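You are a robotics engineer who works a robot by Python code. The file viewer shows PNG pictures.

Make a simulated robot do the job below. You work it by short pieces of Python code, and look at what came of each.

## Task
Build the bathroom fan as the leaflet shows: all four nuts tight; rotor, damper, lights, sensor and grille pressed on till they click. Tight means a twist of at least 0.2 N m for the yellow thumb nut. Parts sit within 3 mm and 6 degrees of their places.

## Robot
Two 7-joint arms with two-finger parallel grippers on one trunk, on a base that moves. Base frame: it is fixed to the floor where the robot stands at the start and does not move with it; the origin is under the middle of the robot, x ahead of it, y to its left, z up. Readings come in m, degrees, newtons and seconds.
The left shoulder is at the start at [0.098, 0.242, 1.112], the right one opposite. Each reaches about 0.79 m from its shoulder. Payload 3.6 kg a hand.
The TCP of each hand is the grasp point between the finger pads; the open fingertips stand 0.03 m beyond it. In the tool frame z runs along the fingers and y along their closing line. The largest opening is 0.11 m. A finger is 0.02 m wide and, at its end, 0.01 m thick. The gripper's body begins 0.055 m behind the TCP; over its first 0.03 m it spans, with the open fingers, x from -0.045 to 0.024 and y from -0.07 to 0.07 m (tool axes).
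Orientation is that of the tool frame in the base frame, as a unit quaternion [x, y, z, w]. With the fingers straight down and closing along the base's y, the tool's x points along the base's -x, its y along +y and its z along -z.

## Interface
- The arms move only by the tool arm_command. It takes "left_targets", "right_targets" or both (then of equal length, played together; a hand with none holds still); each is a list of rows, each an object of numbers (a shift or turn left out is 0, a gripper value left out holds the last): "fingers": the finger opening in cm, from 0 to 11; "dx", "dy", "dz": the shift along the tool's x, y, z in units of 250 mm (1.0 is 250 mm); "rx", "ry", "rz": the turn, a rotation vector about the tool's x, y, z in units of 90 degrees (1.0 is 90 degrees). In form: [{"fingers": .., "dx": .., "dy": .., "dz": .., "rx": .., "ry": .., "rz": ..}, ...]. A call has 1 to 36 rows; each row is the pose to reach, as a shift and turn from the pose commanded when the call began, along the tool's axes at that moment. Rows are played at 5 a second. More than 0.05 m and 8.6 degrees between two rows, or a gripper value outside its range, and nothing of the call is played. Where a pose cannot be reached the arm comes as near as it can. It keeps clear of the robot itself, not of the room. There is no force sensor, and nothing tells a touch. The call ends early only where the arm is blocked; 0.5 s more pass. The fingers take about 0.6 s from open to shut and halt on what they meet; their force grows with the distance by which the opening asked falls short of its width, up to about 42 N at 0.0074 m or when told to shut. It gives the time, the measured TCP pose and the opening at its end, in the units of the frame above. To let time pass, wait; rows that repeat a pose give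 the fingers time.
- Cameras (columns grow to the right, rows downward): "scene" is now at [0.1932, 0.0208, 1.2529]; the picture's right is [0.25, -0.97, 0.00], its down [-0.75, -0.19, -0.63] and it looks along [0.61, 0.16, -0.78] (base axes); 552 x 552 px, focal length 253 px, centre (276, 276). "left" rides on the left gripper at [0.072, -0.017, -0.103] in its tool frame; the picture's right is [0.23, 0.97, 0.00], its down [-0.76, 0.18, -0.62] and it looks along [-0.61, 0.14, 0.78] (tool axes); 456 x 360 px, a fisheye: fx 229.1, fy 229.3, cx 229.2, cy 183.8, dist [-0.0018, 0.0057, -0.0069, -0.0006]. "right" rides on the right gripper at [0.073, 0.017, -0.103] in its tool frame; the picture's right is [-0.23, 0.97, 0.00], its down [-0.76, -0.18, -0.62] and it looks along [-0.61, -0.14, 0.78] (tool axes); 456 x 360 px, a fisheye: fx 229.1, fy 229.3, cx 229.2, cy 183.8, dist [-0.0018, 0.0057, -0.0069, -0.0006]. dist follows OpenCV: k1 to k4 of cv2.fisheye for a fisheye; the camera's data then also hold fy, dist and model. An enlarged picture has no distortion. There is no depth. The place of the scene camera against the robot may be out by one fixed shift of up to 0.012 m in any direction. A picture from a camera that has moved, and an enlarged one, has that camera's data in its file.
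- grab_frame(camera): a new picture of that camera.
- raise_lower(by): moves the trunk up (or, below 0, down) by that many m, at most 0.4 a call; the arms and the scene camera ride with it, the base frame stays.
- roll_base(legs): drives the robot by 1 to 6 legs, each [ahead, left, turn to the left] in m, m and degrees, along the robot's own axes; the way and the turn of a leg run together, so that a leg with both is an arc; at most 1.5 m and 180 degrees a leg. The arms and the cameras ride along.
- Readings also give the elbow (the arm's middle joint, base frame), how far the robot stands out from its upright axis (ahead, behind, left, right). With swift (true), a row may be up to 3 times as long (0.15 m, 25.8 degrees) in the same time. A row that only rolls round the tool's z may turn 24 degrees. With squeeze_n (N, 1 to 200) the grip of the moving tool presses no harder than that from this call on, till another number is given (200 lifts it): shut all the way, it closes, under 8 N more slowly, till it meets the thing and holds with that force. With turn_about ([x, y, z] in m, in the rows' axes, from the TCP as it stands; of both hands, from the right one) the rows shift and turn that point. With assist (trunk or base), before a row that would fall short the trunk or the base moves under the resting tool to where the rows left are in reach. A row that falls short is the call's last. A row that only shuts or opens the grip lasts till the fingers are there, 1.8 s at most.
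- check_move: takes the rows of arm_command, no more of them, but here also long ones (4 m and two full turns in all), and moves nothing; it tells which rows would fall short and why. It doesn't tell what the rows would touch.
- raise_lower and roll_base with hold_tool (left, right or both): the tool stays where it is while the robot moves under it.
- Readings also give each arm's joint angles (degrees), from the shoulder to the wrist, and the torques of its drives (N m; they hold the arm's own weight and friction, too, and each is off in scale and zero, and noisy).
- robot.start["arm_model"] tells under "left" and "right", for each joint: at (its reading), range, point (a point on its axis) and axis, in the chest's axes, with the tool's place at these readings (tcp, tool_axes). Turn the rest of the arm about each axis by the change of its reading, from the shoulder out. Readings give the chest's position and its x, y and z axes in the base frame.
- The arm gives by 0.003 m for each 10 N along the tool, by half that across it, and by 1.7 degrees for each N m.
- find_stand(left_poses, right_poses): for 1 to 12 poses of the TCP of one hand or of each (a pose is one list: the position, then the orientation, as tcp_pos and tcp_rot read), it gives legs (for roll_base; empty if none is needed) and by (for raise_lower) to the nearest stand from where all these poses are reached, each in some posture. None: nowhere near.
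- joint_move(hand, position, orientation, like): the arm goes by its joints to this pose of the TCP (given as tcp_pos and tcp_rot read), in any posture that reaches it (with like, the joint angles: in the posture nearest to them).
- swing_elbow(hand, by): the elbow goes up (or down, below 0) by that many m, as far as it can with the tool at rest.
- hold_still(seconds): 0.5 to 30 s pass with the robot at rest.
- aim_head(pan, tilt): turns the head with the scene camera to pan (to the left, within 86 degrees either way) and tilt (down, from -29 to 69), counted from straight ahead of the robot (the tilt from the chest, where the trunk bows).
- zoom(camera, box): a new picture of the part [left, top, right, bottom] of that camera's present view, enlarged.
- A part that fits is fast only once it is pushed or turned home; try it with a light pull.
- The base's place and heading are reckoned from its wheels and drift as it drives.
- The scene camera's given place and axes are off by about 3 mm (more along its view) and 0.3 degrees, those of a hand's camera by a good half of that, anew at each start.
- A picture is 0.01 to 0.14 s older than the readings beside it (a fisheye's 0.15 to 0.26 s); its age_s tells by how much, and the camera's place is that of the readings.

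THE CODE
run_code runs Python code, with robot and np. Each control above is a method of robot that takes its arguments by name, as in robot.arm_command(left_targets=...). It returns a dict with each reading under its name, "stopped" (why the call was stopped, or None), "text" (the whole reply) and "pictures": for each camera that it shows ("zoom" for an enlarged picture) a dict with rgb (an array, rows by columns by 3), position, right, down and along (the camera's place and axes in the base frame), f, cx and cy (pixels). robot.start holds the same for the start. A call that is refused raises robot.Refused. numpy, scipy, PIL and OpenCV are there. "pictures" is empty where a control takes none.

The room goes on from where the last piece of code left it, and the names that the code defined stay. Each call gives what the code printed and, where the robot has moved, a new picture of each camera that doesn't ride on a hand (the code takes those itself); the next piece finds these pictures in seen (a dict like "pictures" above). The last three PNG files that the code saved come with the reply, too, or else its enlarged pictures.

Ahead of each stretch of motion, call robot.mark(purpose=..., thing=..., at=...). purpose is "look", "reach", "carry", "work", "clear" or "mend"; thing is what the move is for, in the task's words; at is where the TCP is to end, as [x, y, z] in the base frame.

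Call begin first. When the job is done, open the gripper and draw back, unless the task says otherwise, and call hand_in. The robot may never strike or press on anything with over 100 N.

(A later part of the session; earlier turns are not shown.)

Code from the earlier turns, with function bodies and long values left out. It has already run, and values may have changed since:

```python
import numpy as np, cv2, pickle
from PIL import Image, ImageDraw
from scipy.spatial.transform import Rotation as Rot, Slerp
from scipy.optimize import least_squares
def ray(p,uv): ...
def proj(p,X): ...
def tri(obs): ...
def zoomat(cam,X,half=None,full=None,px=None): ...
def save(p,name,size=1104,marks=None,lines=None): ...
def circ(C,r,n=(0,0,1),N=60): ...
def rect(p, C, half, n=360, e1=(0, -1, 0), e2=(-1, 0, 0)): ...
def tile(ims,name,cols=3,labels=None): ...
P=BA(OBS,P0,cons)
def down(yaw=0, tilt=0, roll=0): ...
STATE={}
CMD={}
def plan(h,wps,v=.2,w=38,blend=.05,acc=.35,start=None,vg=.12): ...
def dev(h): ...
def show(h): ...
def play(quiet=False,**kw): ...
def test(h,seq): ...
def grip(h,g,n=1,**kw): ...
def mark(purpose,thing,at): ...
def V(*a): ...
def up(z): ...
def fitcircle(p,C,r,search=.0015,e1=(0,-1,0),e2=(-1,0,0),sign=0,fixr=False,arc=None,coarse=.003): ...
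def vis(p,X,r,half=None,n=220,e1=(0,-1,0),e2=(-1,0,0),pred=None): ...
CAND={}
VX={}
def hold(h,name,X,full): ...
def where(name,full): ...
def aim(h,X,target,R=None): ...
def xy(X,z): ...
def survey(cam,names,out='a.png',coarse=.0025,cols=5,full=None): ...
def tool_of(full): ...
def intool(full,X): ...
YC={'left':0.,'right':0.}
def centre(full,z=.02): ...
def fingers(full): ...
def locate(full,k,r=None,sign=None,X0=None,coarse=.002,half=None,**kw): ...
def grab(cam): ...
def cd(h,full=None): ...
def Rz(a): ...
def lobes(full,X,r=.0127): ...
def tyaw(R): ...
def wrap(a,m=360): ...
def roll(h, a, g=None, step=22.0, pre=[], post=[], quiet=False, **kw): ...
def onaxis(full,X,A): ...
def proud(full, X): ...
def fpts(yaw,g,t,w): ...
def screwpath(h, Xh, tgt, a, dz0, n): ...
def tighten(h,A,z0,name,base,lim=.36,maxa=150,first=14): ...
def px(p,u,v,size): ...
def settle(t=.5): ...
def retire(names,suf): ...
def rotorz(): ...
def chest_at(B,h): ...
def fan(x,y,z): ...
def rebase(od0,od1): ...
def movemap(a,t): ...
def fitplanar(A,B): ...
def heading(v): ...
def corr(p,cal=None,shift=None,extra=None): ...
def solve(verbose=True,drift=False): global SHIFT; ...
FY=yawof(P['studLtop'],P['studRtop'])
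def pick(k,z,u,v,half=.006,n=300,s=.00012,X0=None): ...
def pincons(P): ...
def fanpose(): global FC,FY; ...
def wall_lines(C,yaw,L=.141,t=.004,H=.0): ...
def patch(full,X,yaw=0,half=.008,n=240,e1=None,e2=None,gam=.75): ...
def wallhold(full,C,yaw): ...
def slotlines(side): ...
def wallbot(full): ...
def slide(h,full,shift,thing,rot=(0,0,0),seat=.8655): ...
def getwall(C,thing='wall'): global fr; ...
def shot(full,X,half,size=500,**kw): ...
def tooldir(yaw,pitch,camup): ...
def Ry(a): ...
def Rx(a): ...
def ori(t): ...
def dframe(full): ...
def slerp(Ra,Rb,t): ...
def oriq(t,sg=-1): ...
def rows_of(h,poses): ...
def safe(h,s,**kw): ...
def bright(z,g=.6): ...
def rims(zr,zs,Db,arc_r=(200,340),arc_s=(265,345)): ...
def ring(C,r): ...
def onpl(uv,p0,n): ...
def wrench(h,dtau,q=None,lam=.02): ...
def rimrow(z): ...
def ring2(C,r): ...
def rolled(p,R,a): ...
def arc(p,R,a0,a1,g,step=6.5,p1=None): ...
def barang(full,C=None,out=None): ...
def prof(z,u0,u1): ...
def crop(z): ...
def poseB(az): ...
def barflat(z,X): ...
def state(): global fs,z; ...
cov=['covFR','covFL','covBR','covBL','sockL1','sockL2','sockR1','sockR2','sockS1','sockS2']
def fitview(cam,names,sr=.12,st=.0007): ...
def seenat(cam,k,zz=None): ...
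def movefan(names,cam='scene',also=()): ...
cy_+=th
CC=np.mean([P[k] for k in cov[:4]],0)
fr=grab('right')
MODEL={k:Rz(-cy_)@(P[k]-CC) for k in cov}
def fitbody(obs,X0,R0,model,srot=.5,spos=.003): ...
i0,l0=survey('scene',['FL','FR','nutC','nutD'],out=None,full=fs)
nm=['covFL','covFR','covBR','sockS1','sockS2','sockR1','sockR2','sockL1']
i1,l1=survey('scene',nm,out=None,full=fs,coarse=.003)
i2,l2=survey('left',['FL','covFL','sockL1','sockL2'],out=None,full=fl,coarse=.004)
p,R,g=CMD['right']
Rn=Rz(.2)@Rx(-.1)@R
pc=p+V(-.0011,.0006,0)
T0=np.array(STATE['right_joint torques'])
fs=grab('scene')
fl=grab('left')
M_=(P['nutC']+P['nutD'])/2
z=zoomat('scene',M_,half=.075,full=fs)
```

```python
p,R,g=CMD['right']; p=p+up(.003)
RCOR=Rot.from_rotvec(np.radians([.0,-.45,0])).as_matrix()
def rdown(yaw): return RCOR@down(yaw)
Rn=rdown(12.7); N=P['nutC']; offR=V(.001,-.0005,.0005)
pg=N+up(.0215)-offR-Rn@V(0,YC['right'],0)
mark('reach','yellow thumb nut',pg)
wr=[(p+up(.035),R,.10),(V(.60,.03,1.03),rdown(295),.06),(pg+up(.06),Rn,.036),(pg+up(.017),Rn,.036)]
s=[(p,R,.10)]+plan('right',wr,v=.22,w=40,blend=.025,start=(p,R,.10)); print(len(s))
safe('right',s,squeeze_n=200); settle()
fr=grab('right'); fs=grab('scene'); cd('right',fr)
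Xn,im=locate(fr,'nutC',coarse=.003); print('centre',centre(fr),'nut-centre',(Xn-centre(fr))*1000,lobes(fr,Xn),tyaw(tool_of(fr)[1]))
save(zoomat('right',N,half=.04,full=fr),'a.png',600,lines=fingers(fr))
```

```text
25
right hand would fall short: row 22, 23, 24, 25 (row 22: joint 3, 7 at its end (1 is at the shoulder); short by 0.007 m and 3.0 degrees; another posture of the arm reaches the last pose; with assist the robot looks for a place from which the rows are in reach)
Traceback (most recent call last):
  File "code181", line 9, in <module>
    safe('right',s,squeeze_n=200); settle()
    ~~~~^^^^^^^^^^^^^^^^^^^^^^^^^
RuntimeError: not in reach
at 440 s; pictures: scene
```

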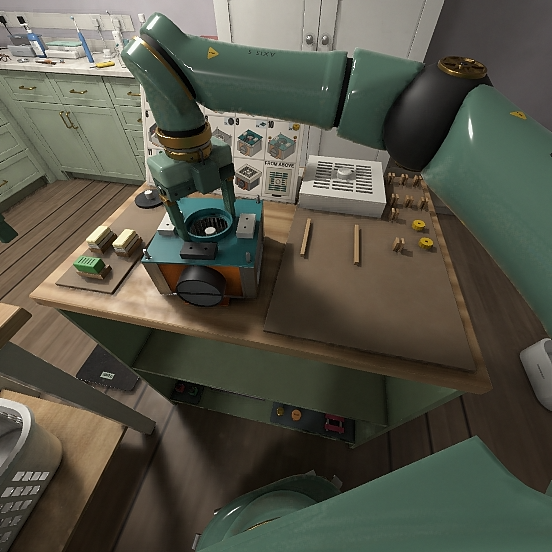

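```python
Rn=rdown(342.7); pg=N+up(.0215)-offR-Rn@V(0,YC['right'],0)
wr=[(p+up(.035),R,.10),(V(.60,.03,1.03),rdown(285),.06),(pg+up(.06),Rn,.036),(pg+up(.017),Rn,.036)]
s=[(p,R,.10)]+plan('right',wr,v=.22,w=40,blend=.025,start=(p,R,.10)); print(len(s))
safe('right',s,squeeze_n=200); settle()
fr=grab('right'); fs=grab('scene'); cd('right',fr)
Xn,im=locate(fr,'nutC',coarse=.003); print('centre',centre(fr),'nut-centre',(Xn-centre(fr))*1000,lobes(fr,Xn),tyaw(tool_of(fr)[1]))
save(zoomat('right',N,half=.04,full=fr),'a.png',600,lines=fingers(fr))
```

```text
21
right t 444.3 tcp [ 0.6239 -0.1956  0.919 ] dev mm [ 2.1 -0.8 -0.8] deg [-0.19  0.71  0.16] gap 0.0365 
    q [124.1, 75.6, -115.5, 98.7, -117.5, 102.2, -153.0] tq [10.39, -4.53, 6.62, -0.4, 0.04, 0.0, -0.05]
  fused tcp [ 0.6229 -0.1954  0.9192] dev [ 1.07 -0.62 -0.63] [-0.22  0.62  0.2 ]
   nutC [ 0.6212 -0.1945  0.8818] r 3.22 q 0.05 d [-1.56  0.8   0.  ]
centre [ 0.6228 -0.1955  0.8992] nut-centre [ -1.5703   0.9908 -17.3687] (np.float64(-2.197873810924951), np.float64(0.3195553339795962), np.float64(0.012549999999999999)) -17.102078414448158
at 445 s; pictures: scene, a.png
```

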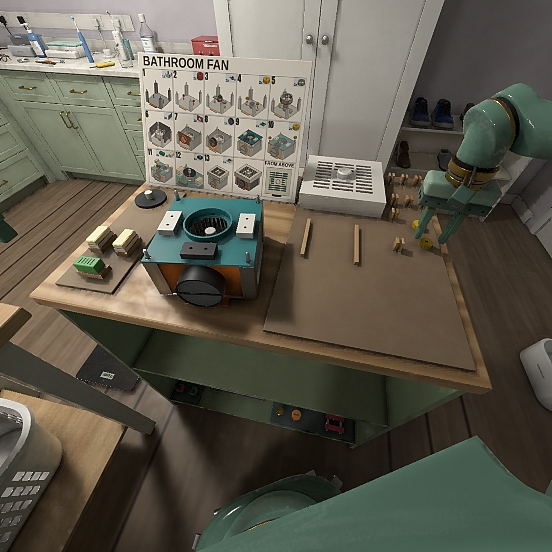

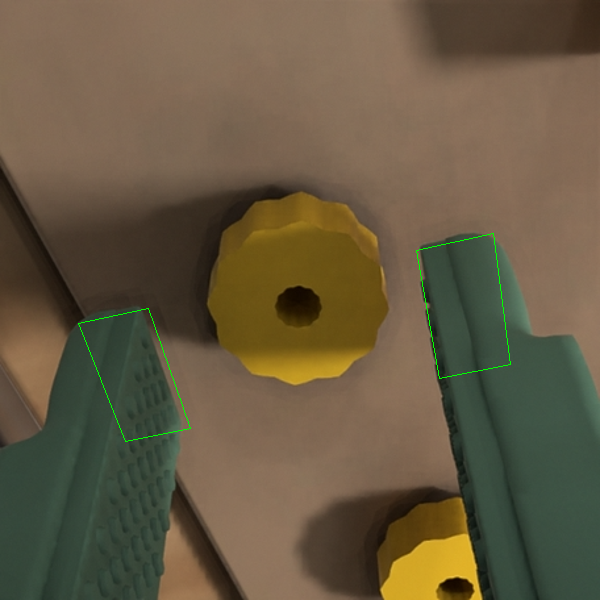

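```python
p,R,g=CMD['right']; R=Rot.from_rotvec(np.radians([.2,-.2,-.1])).as_matrix()@R; pg=p+V(-.001,.0009,-.017)
mark('reach','yellow thumb nut',pg)
play(right=[(pg+up(a),R,.036) for a in (.013,.006,.001,0)],quiet=True)
grip('right',0.,squeeze_n=30); settle()
fr=grab('right'); fs=grab('scene'); cd('right',fr)
Xn,im=locate(fr,'nutC',coarse=.003); Xs,im2=locate(fs,'nutC',coarse=.003); print('in tool',intool(fr,Xn)*1000,lobes(fr,Xn),tyaw(tool_of(fr)[1]))
tile([im,im2],'b.png',2,['r','s'])
save(zoomat('right',N,half=.03,full=fr),'a.png',600,lines=fingers(fr))
```

```text
right t 447.1 tcp [ 0.6214 -0.1944  0.903 ] dev mm [ 0.6 -0.5  0.2] deg [ 0.01  0.5  -0.09] gap 0.0249 
    q [121.6, 76.0, -115.3, 99.4, -116.9, 98.6, -150.5] tq [10.1, -4.33, 6.53, -0.62, 0.07, -0.03, -0.04]
  fused tcp [ 0.6218 -0.1941  0.9028] dev [ 0.99 -0.25 -0.04] [ 0.06  0.44 -0.13]
   nutC [ 0.6224 -0.1944  0.8818] r 3.21 q 0.05 d [-0.41  0.86  0.  ]
   nutC [ 0.6239 -0.1954  0.8818] r 3.19 q 0.05 d [ 1.1  -0.12  0.  ]
in tool [-0.6161 -0.2064 20.9619] (np.float64(-1.930312672010294), np.float64(0.2984661914024707), np.float64(0.012499999999999999)) -17.532735957907427
at 448 s; pictures: scene, b.png, a.png
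```

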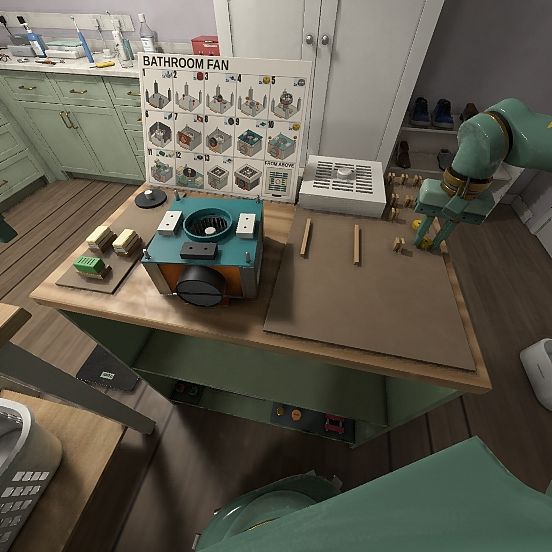

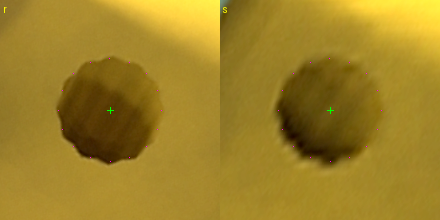

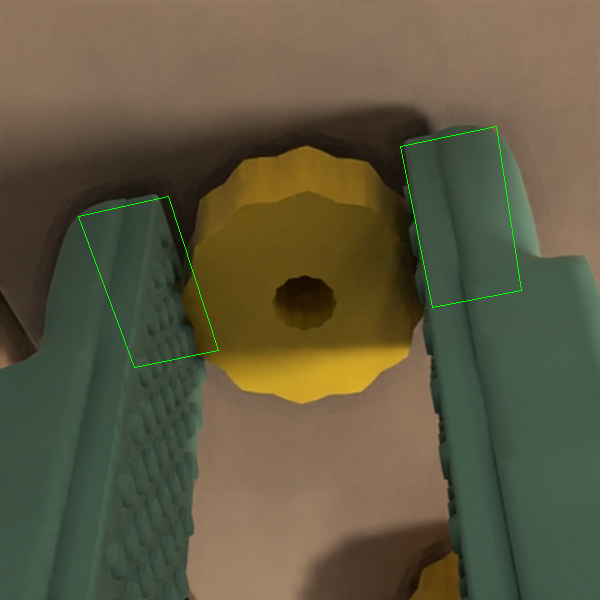

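```python
hold('right','nut',Xn,fr)
i0,l0=survey('scene',['FL','FR','BL','BR','nutD'],out=None,full=fs); fitview('scene',['nutD'],sr=.02,st=.0002); movefan(['FL','FR','BR','BL'],also=('duct',))
p,R,g=CMD['right']
for yw in (380,370,360,350):
    Rn=rdown(yw); tg=P['FL']+up(.030+.014); ph=aim('right',Xn,tg,Rn)
    s=plan('right',[(p+up(.06),R,0.),(V(.57,.02,1.04),slerp(R,Rn,.5),0.),(ph+up(.01),Rn,0.),(ph,Rn,0.)],v=.24,blend=.04)
    t=test('right',s); print(yw,t)
    if 'every' in t: break
mark('carry','yellow thumb nut',ph)
safe('right',s); settle()
fr=grab('right'); fs=grab('scene'); fl=grab('left'); cd('right',fr)
Xh=where('nut',fr); print(Xh-P['FL'])
save(zoomat('right',P['FL']+up(.02),half=.035,full=fr),'a.png',600,marks=[Xh,P['FL']])
save(zoomat('scene',P['FL']+up(.02),half=.04,full=fs),'b.png',600,marks=[Xh,P['FL']])
save(zoomat('left',P['FL']+up(.02),half=.04,full=fl),'c.png',600,marks=[Xh,P['FL']])
```

```text
s FL r2.00 q0.04 [-0.05 -0.19]
s FR r1.40 q0.03 [ 0.02 -0.12]
s BL r1.43 q0.06 [ 0.15 -0.14]
s BR r2.00 q0.04 [-0.04 -0.19]
s nutD r3.14 q0.05 [-0.05 -0.13]
view scene [ 0.   -0.    0.01] [ 0.02  0.04 -0.  ] res [0.02]
fan turned -0.01 res 0.13
fan [0.5612 0.2446 0.894 ] -0.41 0.02 0.9698115363178104 0.9737003654031485
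380 every row is in reach
right t 451.4 tcp [0.4811 0.3252 1.0361] dev mm [ 1.9 -0.6  1.3] deg [0.04 0.22 0.04] gap 0.0249 
    q [122.2, -6.4, -97.6, 63.2, -103.8, 109.8, -147.3] tq [15.02, 2.59, 5.2, -2.11, 0.16, -0.12, -0.12]
  fused tcp [0.481  0.3249 1.0363] dev [ 1.76 -0.9   1.5 ] [0.03 0.29 0.08]
[ 0.0008 -0.0012  0.0456]
at 452 s; pictures: scene, a.png, b.png, c.png
```

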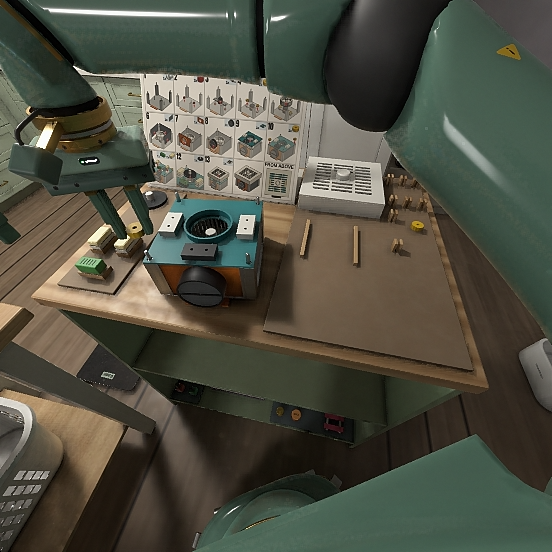

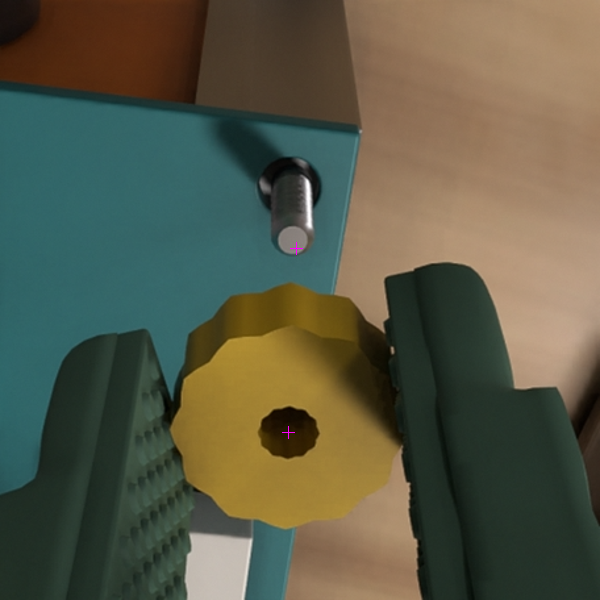

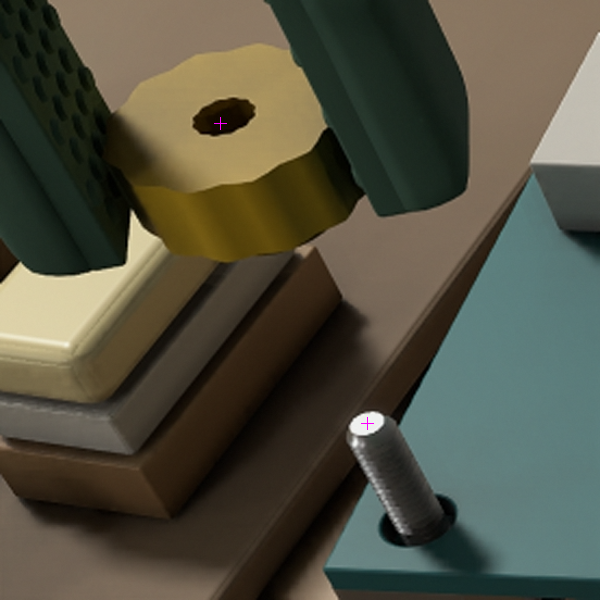

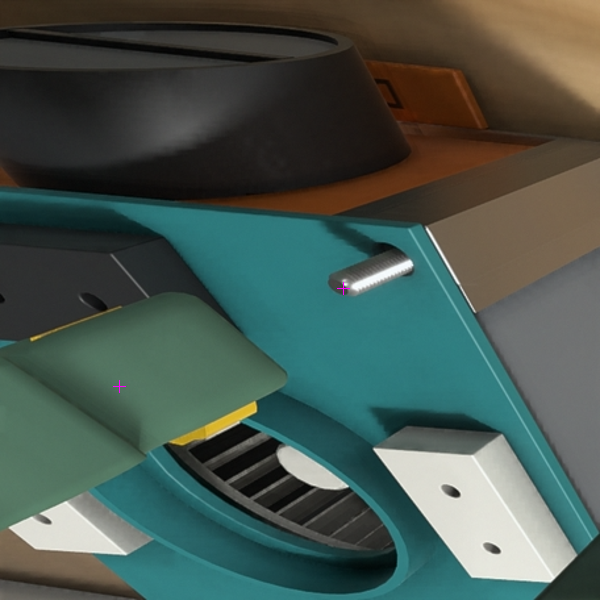

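```python
for k in cov: P[k]=fan(*MODEL[k][:2],.9535+MODEL[k][2])
socks=cov[4:]
i0,l0=survey('scene',['FL','FR','BR','nutD']+socks,out=None,full=fs,coarse=.003); fitview('scene',['FL','FR','BR','nutD'],sr=.03,st=.0003)
Xc,Rc_=fitbody([(k,CAND[('scene',k)][1],CAND[('scene',k)][2],.0001) for k in socks],fan(0,0,.9535),Rz(FY),MODEL,srot=.2,spos=.001)
th,t,e=fitplanar([P[k] for k in socks],[seenat('scene',k) for k in socks]); print(th,np.abs(e).max())
for k in cov: P[k]=Rz(th)@P[k]+V(t[0],t[1],0)
CC=np.mean([P[k] for k in cov[:4]],0); cy_=FY+th; print(CC-fan(0,0,0),cy_)
def nutalign(post,refs,fr,fs,coarse=.003):
    i1,l1=survey('right',[post]+refs,out=None,full=fr,coarse=coarse); fitview('right',[post]+refs)
    Xh=where('nut',fr); ob=[]; ims=[]
    for f_ in (fr,fs):
        z=zoomat(f_['cam'],Xh,half=.012,full=f_); X,rr,q=fitcircle(z,Xh,.0032,.0003,sign=0,coarse=.003); ob.append((corr(z),proj(corr(z),X))); ims.append(vis(z,X,rr))
    X,e=tri(ob); print('nut',X,'miss',np.round(np.array(e)*1000,2),'held',np.round((Xh-X)*1000,2),'nut-post',np.round((X-P[post])*1000,2))
    tile(i1+ims,'a.png',6,l1+['nut r','nut s']); return X
Xh=nutalign('FL',['sockS1','sockS2'],fr,fs); cd('right',fr)
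```

```text
s FL r2.00 q0.04 [-0.15 -0.09]
s FR r1.41 q0.04 [-0.05 -0.03]
s BR r2.00 q0.12 [-3.01 -2.01]
s nutD r3.19 q0.04 [-0.17 -0.12]
s sockL1 r2.49 q0.05 [-0.73 -0.14]
s sockL2 r2.51 q0.04 [-0.65 -0.03]
s sockR1 r2.52 q0.04 [-0.21 -0.21]
s sockR2 r2.46 q0.06 [-0.25 -0.08]
s sockS1 r2.68 q0.03 [-0.5  -0.23]
s sockS2 r2.66 q0.03 [-0.4  -0.26]
view scene [ 0.01 -0.02  0.01] [-0.02  0.06  0.03] res [0.17 0.18 2.11 0.12]
body [-0.03  0.01  0.15] [-0.61  0.    0.34] res [0.3 0.3 0.5 0.2 0.2 0.2]
0.18264341959927022 0.12257346587249418
[-0.0002  0.0002  0.9535] -0.22757181371995694
r FL r2.00 q0.01 [-1.14 -0.61]
r sockS1 r2.45 q0.05 [-1.38 -0.86]
r sockS2 r2.42 q0.04 [-1.42 -0.82]
view right [ 0.02 -0.07  0.13] [ 1.1   0.44 -0.34] res [0.07 0.08 0.03]
nut [0.4831 0.3255 1.0151] miss [0.18 0.18] held [-0.2   0.11  0.01] nut-post [ 2.29 -0.66 45.31]
  fused tcp [0.4822 0.3256 1.0361] dev [ 2.98 -0.25  1.26] [0.04 0.22 0.22]
at 452 s; pictures: a.png
```

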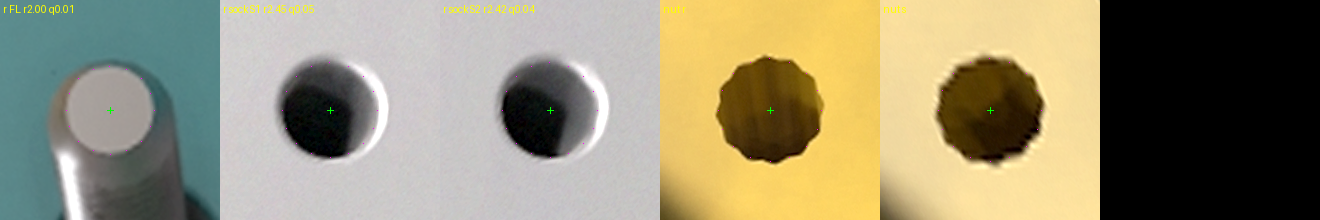

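```python
A=P['FL']; p,R,g=CMD['right']; p1=aim('right',Xh,A+up(.017))
mark('carry','yellow thumb nut',p1)
play(right=[(p1+up(.022)+(p-p1)*V(.5,.5,0),R,0.),(p1+up(.011),R,0.),(p1+up(.003),R,0.),(p1,R,0.)],quiet=True); settle()
fr=grab('right'); fs=grab('scene')
def nutalign2(post,refs,srefs):
    global fr,fs
    survey('scene',srefs,out=None,full=fs); fitview('scene',srefs,sr=.03,st=.0003)
    i1,l1=survey('right',refs,out=None,full=fr,coarse=.003); fitview('right',refs)
    Xh=where('nut',fr); ob=[]; ims=[]
    for f_ in (fr,fs):
        z=zoomat(f_['cam'],Xh,half=.012,full=f_); X,rr,q=fitcircle(z,Xh,.0032,.0003,sign=0,coarse=.003); ob.append((corr(z),proj(corr(z),X))); ims.append(vis(z,X,rr))
    X,e=tri(ob); print('nut',X,'miss',np.round(np.array(e)*1000,2),'held',np.round((Xh-X)*1000,2),'nut-post',np.round((X-P[post])*1000,2))
    tile(i1+ims,'a.png',6,l1+['nut r','nut s']); return X
Xh=nutalign2('FL',['sockS1','sockS2'],['FR','nutD','sockS2','sockR1']); cd('right',fr)
```

```text
s FR r1.39 q0.04 [-0.04 -0.05]
s nutD r3.19 q0.05 [-0.16 -0.14]
s sockS2 r2.66 q0.03 [-0.22 -0.24]
s sockR1 r2.49 q0.05 [-0.25 -0.35]
view scene [ 0.01 -0.01  0.01] [-0.    0.08  0.08] res [0.14 0.01 0.05 0.15]
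r sockS1 r2.41 q0.03 [-2.12 -0.96]
r sockS2 r2.41 q0.03 [-2.13 -0.92]
view right [ 0.05 -0.1   0.08] [1.55 0.87 0.26] res [0.02 0.02]
nut [0.4801 0.327  0.9864] miss [0.03 0.03] held [-0.54 -0.07  0.89] nut-post [-0.76  0.83 16.57]
  fused tcp [0.4788 0.3269 1.0082] dev [1.85 0.44 1.7 ] [0.1  0.16 0.16]
at 454 s; pictures: scene, a.png
```

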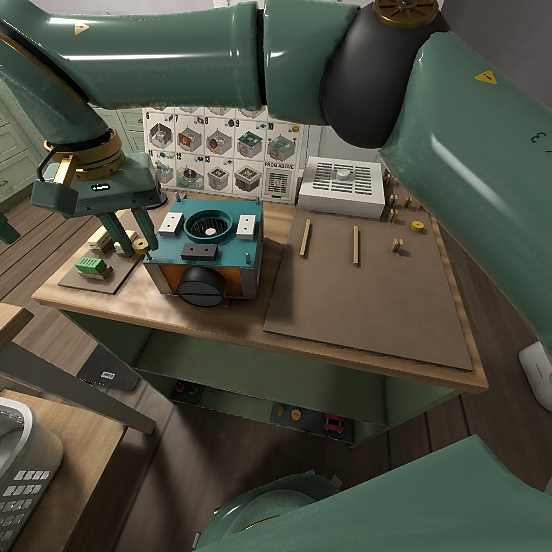

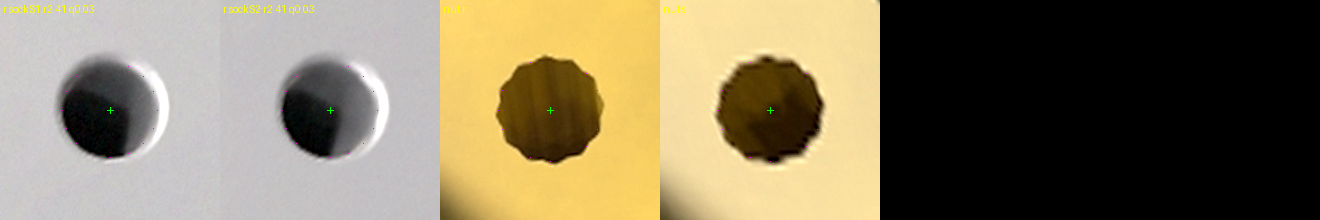

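```python
Xh=Xh+V(-.0001,0,.0003); Xe=A+(Xh-A)*V(.8,.8,1)
ZS=.9535+.014
tgt=xy(A,ZS+.0035); T0=np.array(STATE['right_joint torques'])
s=screwpath('right',Xe,tgt,30,Xh[2]-tgt[2],8)
mark('work','yellow thumb nut',s[-1][0])
play(right=s); settle(); print(wrench('right',np.array(STATE['right_joint torques'])-T0)[:2])
fs=grab('scene'); fr=grab('right'); cd('right',fr)
X,im=locate(fs,'nutC',X0=tgt,coarse=.003); print('height on axis',onaxis(fs,X,A)[0]-ZS,onaxis(fs,X,A)[1])
save(zoomat('scene',tgt,half=.03,full=fs),'a.png',600); save(zoomat('right',tgt,half=.025,full=fr),'b.png',600)
print(STATE["right joints allow a turn about the tool's z of"])
```

```text
right t 455.6 tcp [0.4777 0.3257 0.9936] dev mm [-0.2 -1.8  2.8] deg [-0.    0.41  0.02] gap 0.0249 
    q [116.9, -6.2, -97.8, 65.6, -107.0, 106.5, -113.5] tq [15.52, 2.56, 5.46, -2.29, -0.37, -0.63, 0.01]
(array([ 0.3, -0.9, -0.6]), array([ 0.66, -0.35, -0.03]))
  fused tcp [0.4779 0.3267 0.9929] dev [ 0.06 -0.78  2.1 ] [0.04 0.37 0.02]
   nutC [0.4813 0.3271 0.971 ] r 2.77 q 0.07 d [0.49 0.96 0.  ]
height on axis 0.004275255257186306 0.4487670115058802
[300.0, -60.0]
at 456 s; pictures: scene, a.png, b.png
```

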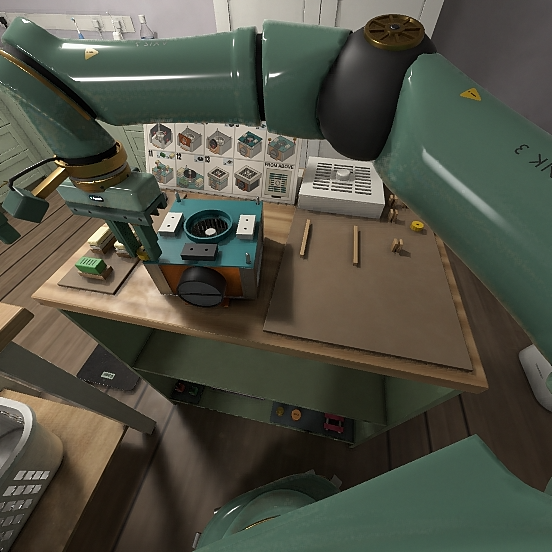

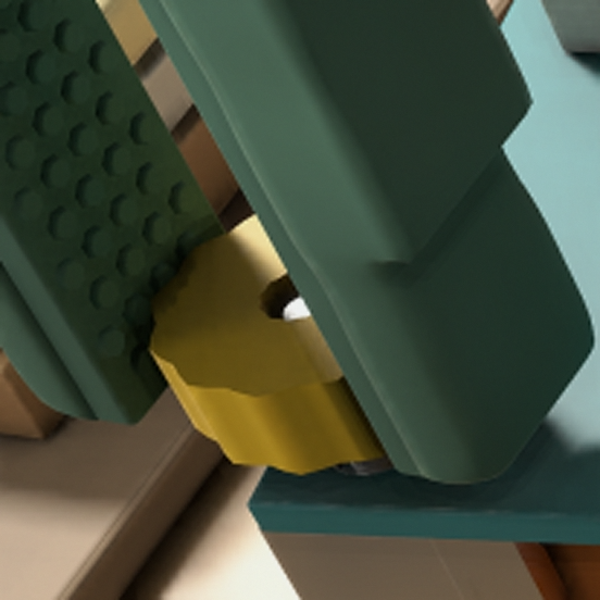

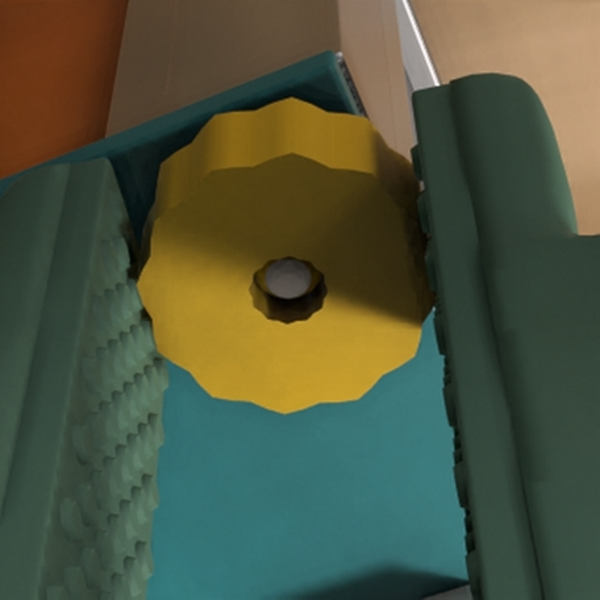

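```python
def nh(A,z0):
    global fs
    fs=grab('scene'); fr_=grab('right'); X,im=locate(fr_,'nutC',X0=xy(A,z0),coarse=.003); 
    ph=lobes(fr_,X)[0]; y=tyaw(tool_of(fr_)[1]); print('   in tool',np.round(intool(fr_,X)*1000,1),'rel %.1f'%wrap(ph+15-y-90,30),'tq7',STATE['right_joint torques'][6])
def lower(h,dz,g):
    p,R,_=CMD[h]; return play(**{h:[(p-up(dz),R,g)]},quiet=True)
mark('work','yellow thumb nut',CMD['right'][0])
roll('right',285,g=0.,step=21,squeeze_n=14); settle(); nh(A,ZS+.0034)
roll('right',-330,g=.032,step=21,pre=[.032],quiet=True); lower('right',.001,.032); grip('right',0.,quiet=True)
roll('right',330,g=0.,step=21); settle(); nh(A,ZS+.0025)
i0,l0=survey('scene',['FR','BR','sockR1'],out=None,full=fs)
save(zoomat('scene',xy(A,ZS),half=.03,full=fs),'a.png',500)
```

```text
right t 459.4 tcp [0.4796 0.3252 0.9918] dev mm [ 1.7 -2.3  1. ] deg [-0.21  0.65 -0.17] gap 0.025 
    q [102.0, -7.1, -74.0, 65.6, -145.8, 132.3, 158.4] tq [16.27, -2.21, 6.68, 0.97, -0.18, -0.79, -0.11]
   nutC [0.4797 0.3257 0.9709] r 3.22 q 0.06 d [-1.11 -0.53  0.  ]
   in tool [-0.4 -0.3 21.6] rel 1.9 tq7 0.0
right t 470.1 tcp [0.4804 0.3256 0.9897] dev mm [ 2.5 -1.9 -0.1] deg [-0.22  0.24 -0.07] gap 0.025 
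    q [101.3, -7.2, -74.3, 65.6, -145.9, 131.4, 158.7] tq [19.69, -1.62, 7.01, 1.2, 0.15, -0.24, -0.16]
   nutC [0.4796 0.325  0.97  ] r 3.20 q 0.06 d [-1.27 -1.23  0.  ]
   in tool [ 1.3 -0.2 19.7] rel 1.6 tq7 -0.1
s FR r1.41 q0.04 [-0.11  0.  ]
s BR r2.00 q0.03 [-0.18 -0.07]
s sockR1 r2.49 q0.05 [-0.26 -0.32]
at 471 s; pictures: scene, a.png
```

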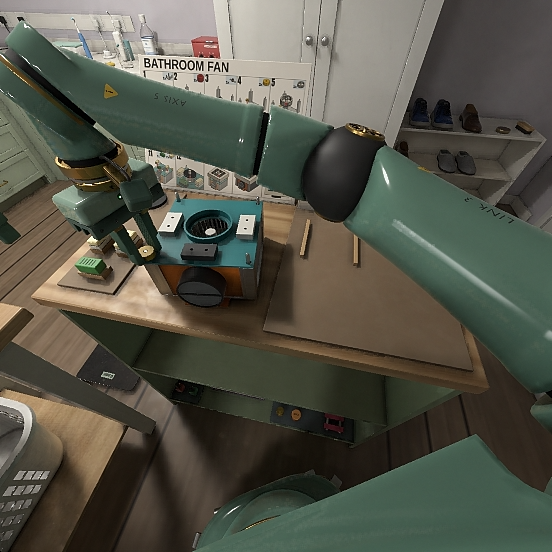

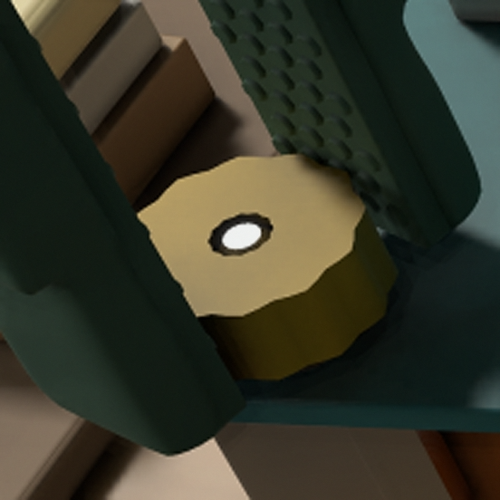

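```python
def stroke(a=330,dz=.0009,sq=None,back=330):
    roll('right',-back,g=.032,step=21,pre=[.032],quiet=True); lower('right',dz,.032)
    grip('right',0.,quiet=True,**({'squeeze_n':sq} if sq else {}))
    roll('right',a,g=0.,step=21)
stroke(); stroke(); settle(); nh(A,ZS+.0005)
i0,l0=survey('scene',['FR','BR','sockR1'],out=None,full=fs)
X,im=locate(fs,'nutC',X0=xy(A,ZS+.0005),coarse=.002,r=.0127,search=.0005,arc=(60,200),fixr=True); print(onaxis(fs,X,A)[0]-ZS)
save(zoomat('scene',xy(A,ZS),half=.03,full=fs),'a.png',500,lines=[circ(xy(A,ZS+.0005),.013)])
```

```text
right t 480.8 tcp [0.4807 0.3266 0.9896] dev mm [ 2.8 -0.9  0.7] deg [-0.28  0.34 -0.32] gap 0.0249 
    q [102.9, -6.9, -75.9, 65.7, -142.5, 129.8, 160.2] tq [16.81, -1.79, 7.0, 0.75, 0.03, -0.38, -0.05]
right t 490.6 tcp [0.4792 0.3279 0.9892] dev mm [1.3 0.4 1.2] deg [-0.28  0.34 -0.48] gap 0.0246 
    q [103.0, -7.0, -75.9, 65.7, -142.6, 129.8, 160.6] tq [16.28, -2.4, 6.04, 1.35, 0.56, 0.23, -0.09]
   nutC [0.4795 0.3262 0.968 ] r 3.27 q 0.04 d [-1.3  0.   0. ]
   in tool [ 0.9 -0.5 21.5] rel 1.0 tq7 -0.09
s FR r1.42 q0.03 [-0.16 -0.06]
s BR r2.00 q0.06 [-0.25 -0.12]
s sockR1 r2.53 q0.05 [-0.29 -0.42]
   nutC [0.4806 0.3252 0.968 ] r 12.70 q 0.18 d [-0.24 -0.99  0.  ]
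-0.0001425541961554977
at 491 s; pictures: scene, a.png
```

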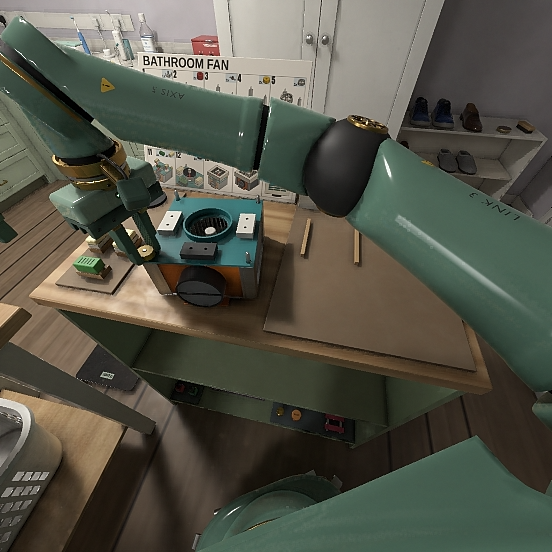

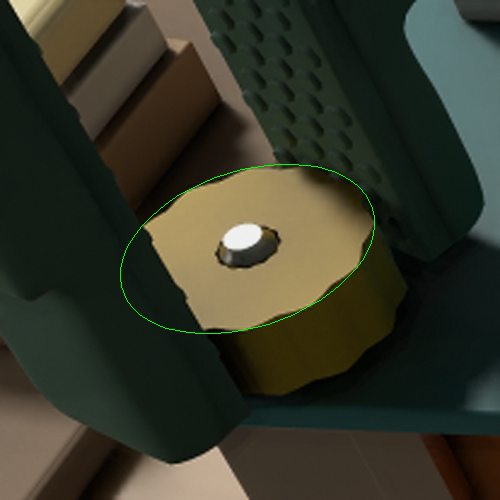

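```python
stroke(a=135,dz=.0005,sq=40,back=270); print(STATE['right_joint torques'][6])
t=tighten('right',A,ZS,'nutC',-.05,lim=.36,maxa=120,first=20)
settle(); show('right'); nh(A,ZS)
i0,l0=survey('scene',['FR','BR','sockR1'],out=None,full=fs)
```

```text
right t 497.5 tcp [0.4813 0.3276 0.9899] dev mm [3.4 0.1 2.4] deg [ 0.25  0.28 -0.3 ] gap 0.0246 
    q [111.8, -5.5, -89.9, 65.9, -119.0, 113.7, 34.6] tq [15.91, 0.27, 6.6, 0.06, 0.4, 0.15, -0.06]
-0.06
turned 20 torque 0.02
turned 40 torque 0.13
turned 56.0 torque 0.23
turned 68.77777777777779 torque 0.07
turned 88.77777777777779 torque 0.57
right t 502.8 tcp [0.4801 0.327  0.9903] dev mm [ 2.2 -0.5  2.8] deg [0.19 0.14 0.38] gap 0.024 
    q [106.1, -5.9, -81.1, 66.1, -133.2, 123.1, 117.8] tq [14.52, 0.55, 5.55, -0.04, 0.45, 0.46, 0.13]
   nutC [0.4803 0.3266 0.9675] r 3.32 q 0.09 d [-0.51  0.37  0.  ]
   in tool [ 0.7 -0.4 21.8] rel -11.2 tq7 0.13
s FR r1.40 q0.04 [-0.43  0.33]
s BR r2.00 q0.05 [-0.56 -0.16]
s sockR1 r2.53 q0.05 [-0.55 -0.23]
at 503 s; pictures: scene, 1552_zoom.png, 1553_zoom.png, 1554_zoom.png
```

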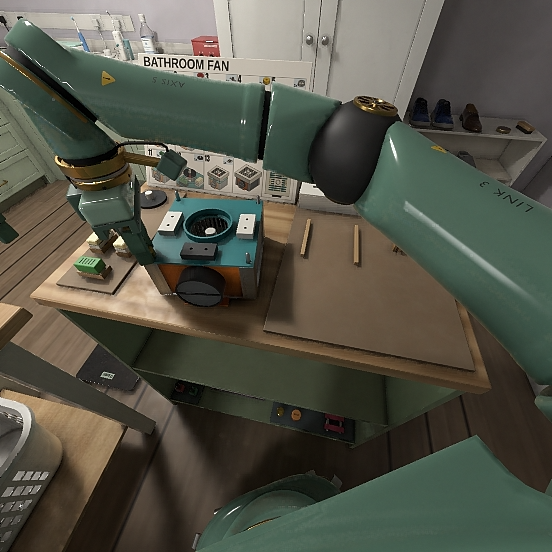

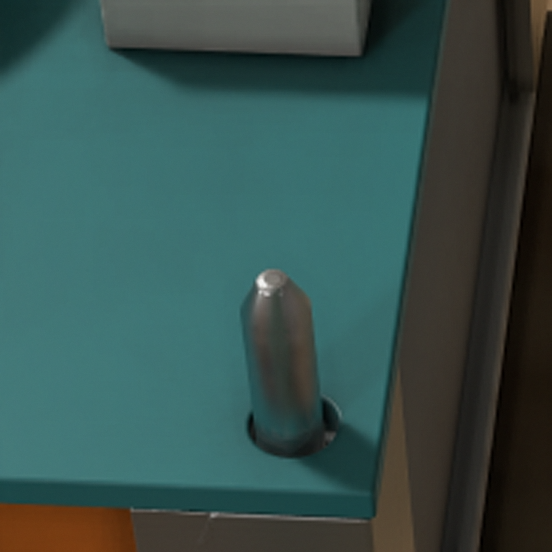

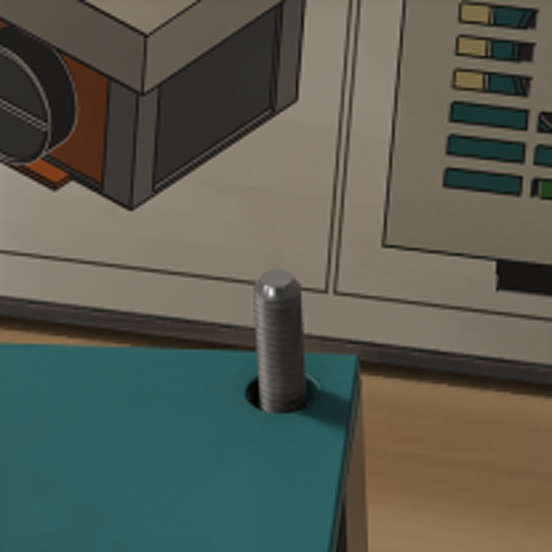

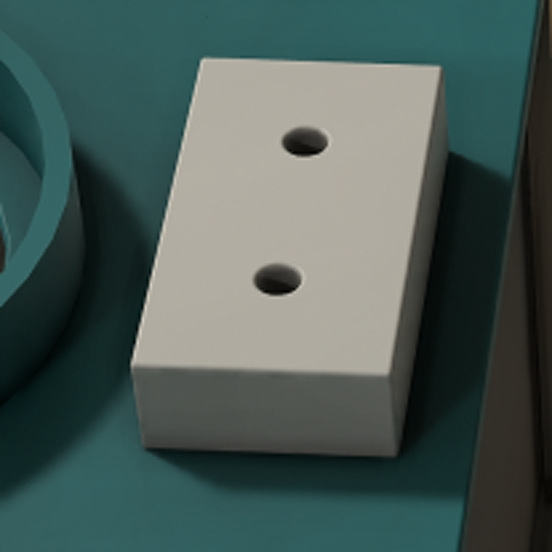

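```python
def phase(A,z0):
    fr_=grab('right'); X,im=locate(fr_,'nutC',X0=xy(A,z0),coarse=.003); fs_=grab('scene')
    a=lobes(fr_,X)[0]; print('   phase',round(a,1),'yaw',round(tyaw(tool_of(fr_)[1]),1),'tq7',STATE['right_joint torques'][6],'dev',np.round(dev('right')[1],2)); return a
phase(A,ZS)
roll('right',9,step=5,quiet=True); print(STATE['right_joint torques'][6],dev('right')[1]); settle(); phase(A,ZS)
```

```text
nutC [0.4803 0.3265 0.9675] r 3.31 q 0.10 d [-0.51  0.37  0.  ]
   phase -4.6 yaw 111.6 tq7 0.13 dev [0.19 0.14 0.38]
0.57 [0.166  0.1418 1.264 ]
   nutC [0.4802 0.3271 0.9675] r 3.37 q 0.07 d [-0.67  0.87  0.  ]
   phase -9.8 yaw 103.2 tq7 0.53 dev [0.24 0.23 1.01]
at 504 s; pictures: scene, 1559_zoom.png, 1563_zoom.png, 1565_zoom.png
```

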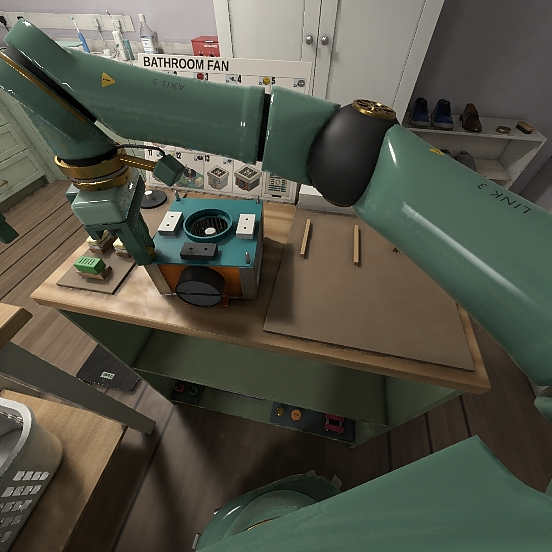

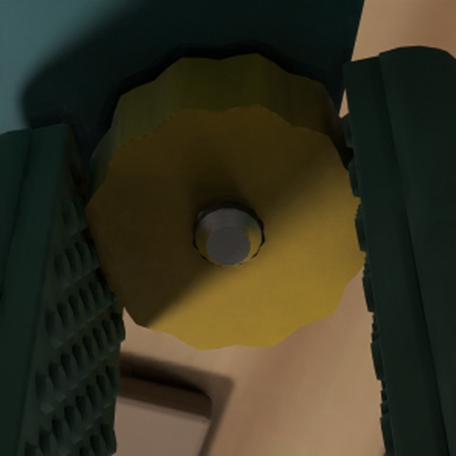

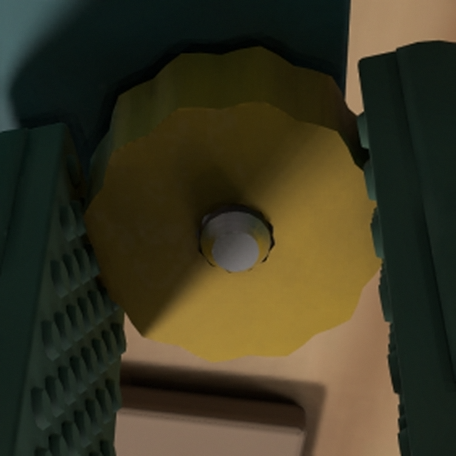

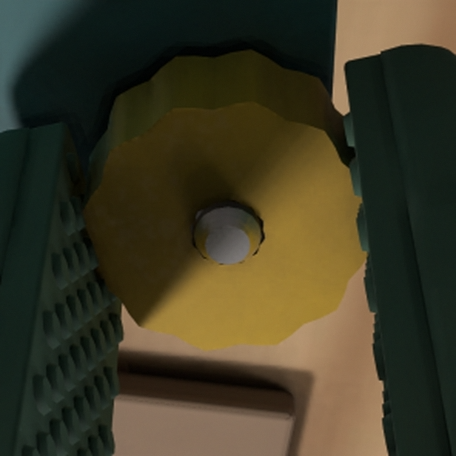

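```python
p,R,g=CMD['right']; y0=tyaw(R); print(y0)
N=P['nutD']; Rn=rdown(343.2); pg=N+up(.0215)-V(.002,-.0012,.0002)-Rn@V(0,YC['right'],0)
mark('reach','yellow thumb nut',pg)
wr=[(p+up(.03),R,.036),(V(.55,.16,1.04),rdown(185),.036),(V(.62,-.01,1.03),rdown(265),.036),(pg+up(.06),Rn,.036),(pg+up(.017),Rn,.036)]
s=[(p,R,.036)]+plan('right',wr,v=.22,w=41,blend=.02,start=(p,R,.036)); print(len(s))
safe('right',s,squeeze_n=200); settle()
fr=grab('right'); fs=grab('scene'); cd('right',fr)
Xn,im=locate(fr,'nutD',coarse=.003); print('centre',centre(fr),'nut-centre',(Xn-centre(fr))*1000,lobes(fr,Xn),tyaw(tool_of(fr)[1]))
save(zoomat('right',N,half=.04,full=fr),'a.png',600,lines=fingers(fr))
save(zoomat('scene',fan(-.03,0,.95),half=.12,full=fs),'b.png',900)
```

```text
102.22310165518776
36
right t 511.9 tcp [ 0.6847 -0.1988  0.9205] dev mm [ 2.6 -0.8  0.4] deg [ 0.23  0.42 -0.11] gap 0.0358 
    q [122.2, 65.6, -118.2, 80.5, -109.8, 97.4, -160.7] tq [12.43, -4.74, 6.21, -0.96, 0.03, -0.12, -0.02]
  fused tcp [ 0.6843 -0.1987  0.9204] dev [ 2.22 -0.66  0.22] [ 0.2   0.4  -0.14]
   nutD [ 0.6836 -0.1988  0.8818] r 3.22 q 0.06 d [-0.48  0.45  0.  ]
centre [ 0.6843 -0.1986  0.9004] nut-centre [ -0.7197  -0.16   -18.524 ] (np.float64(-1.4137762094676294), np.float64(0.33720202002552485), np.float64(0.012549999999999999)) -16.93757137829072
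at 512 s; pictures: scene, a.png, b.png
```

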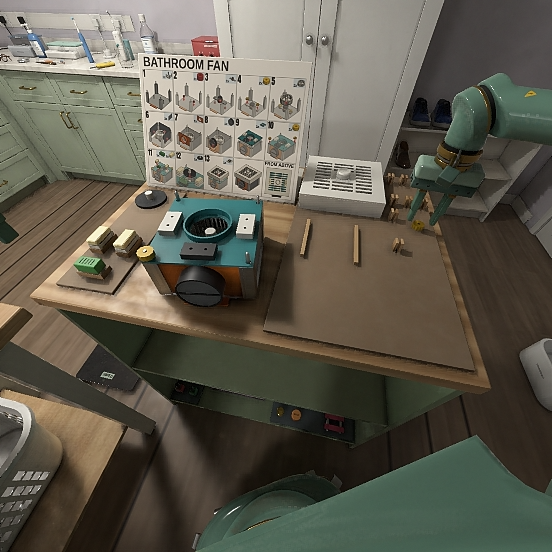

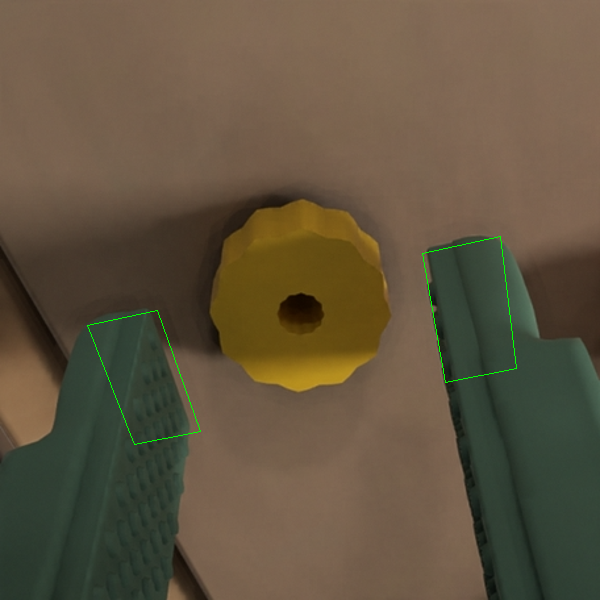

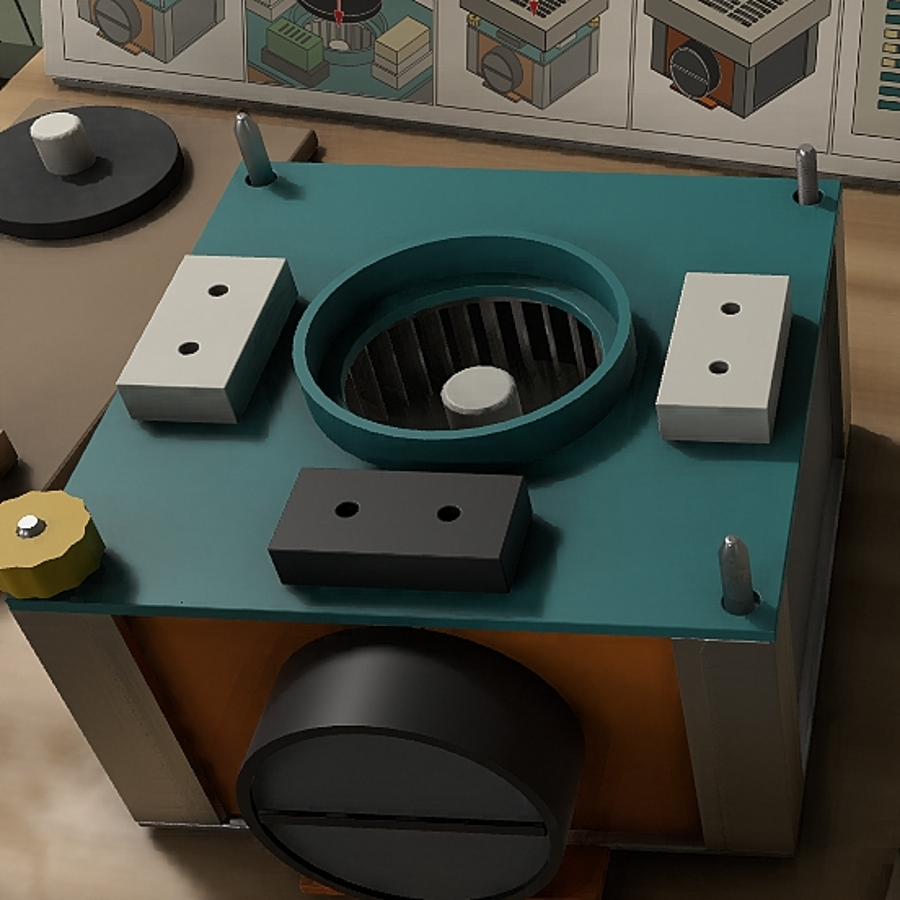

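```python
def refan(pins=('FL','FR','BL','BR'),sk=None,full=None):
    global CC,cy_
    full=full or fs; sk=socks if sk is None else sk
    i,l=survey('scene',list(pins)+list(sk),out='c.png',full=full,coarse=.0025,cols=10)
    movefan(list(pins),also=('duct',))
    if len(sk)>1:
        th,t,e=fitplanar([P[k] for k in sk],[seenat('scene',k) for k in sk]); print('cover turned %.2f res %.2f'%(th,np.abs(e).max()))
        for k in cov: P[k]=Rz(th)@P[k]+V(t[0],t[1],0)
        CC=np.mean([P[k] for k in cov[:4]],0); cy_+=th; print('cover',CC,cy_)
VX[fs['view']]=np.array([0,0,0,.00006,.00013,0]); refan()
p,R,g=CMD['right']; R=Rot.from_rotvec(np.radians([-.2,0,.1])).as_matrix()@R; pg=p+V(-.0002,-.0001,-.0175)
mark('reach','yellow thumb nut',pg)
play(right=[(pg+up(a),R,.036) for a in (.013,.006,.001,0)],quiet=True)
grip('right',0.,squeeze_n=30); settle()
fr=grab('right'); Xn,im=locate(fr,'nutD',coarse=.003); print('in tool',intool(fr,Xn)*1000); hold('right','nut',Xn,fr)
p,R,g=CMD['right']; A=P['BR']
for yw in (368,358,348):
    Rn=rdown(yw); tg=A+up(.030+.014); ph=aim('right',Xn,tg,Rn)
    s=plan('right',[(p+up(.07),R,0.),(V(.65,.04,1.045),slerp(R,Rn,.7),0.),(ph+up(.008),Rn,0.),(ph,Rn,0.)],v=.24,blend=.04)
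    t=test('right',s); print(yw,t)
    if 'every' in t: break
mark('carry','yellow thumb nut',ph)
safe('right',s); settle()
fr=grab('right'); fs=grab('scene'); VX[fs['view']]=np.array([0,0,0,.00006,.00013,0])
Xh=where('nut',fr)
save(zoomat('scene',A+up(.02),half=.05,full=fs),'b.png',600,marks=[Xh,A]); save(zoomat('right',A+up(.02),half=.05,full=fr),'a.png',600,marks=[Xh,A])
```

```text
s FL r2.00 q0.03 [-0.05  0.43]
s FR r1.39 q0.03 [-0.35  0.55]
s BL r1.41 q0.08 [0.15 0.18]
s BR r2.00 q0.04 [-0.48  0.1 ]
s sockL1 r2.52 q0.05 [-0.19  0.02]
s sockL2 r2.48 q0.04 [-0.15 -0.  ]
s sockR1 r2.46 q0.06 [-0.45  0.05]
s sockR2 r2.51 q0.04 [-0.44 -0.07]
s sockS1 r2.67 q0.03 [-0.24  0.25]
s sockS2 r2.66 q0.03 [-0.3   0.25]
fan turned -0.14 res 0.13
fan [0.5611 0.2449 0.894 ] -0.55 0.02 0.9698115363178103 0.9737003654031484
cover turned -0.14 res 0.06
cover [0.5608 0.2448 0.9535] -0.368339398379791
right t 514.7 tcp [ 0.6827 -0.1982  0.903 ] dev mm [ 0.8 -0.1  0.4] deg [-0.24  0.63 -0.21] gap 0.0238 
    q [119.9, 65.4, -118.1, 80.7, -109.7, 95.0, -159.1] tq [12.38, -3.75, 6.01, -1.28, 0.14, -0.04, -0.1]
   nutD [ 0.6832 -0.1988  0.8818] r 3.23 q 0.05 d [-0.92  0.38  0.  ]
in tool [-0.3749 -0.273  21.0962]
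368 every row is in reach
right t 518.2 tcp [0.6408 0.1634 1.0361] dev mm [1.  0.2 1.5] deg [-0.01  0.56 -0.09] gap 0.0238 
    q [123.5, 16.7, -106.5, 62.7, -103.2, 110.0, -160.4] tq [17.09, 0.36, 5.11, -2.56, 0.0, -0.07, 0.0]
at 519 s; pictures: scene, b.png, a.png
```

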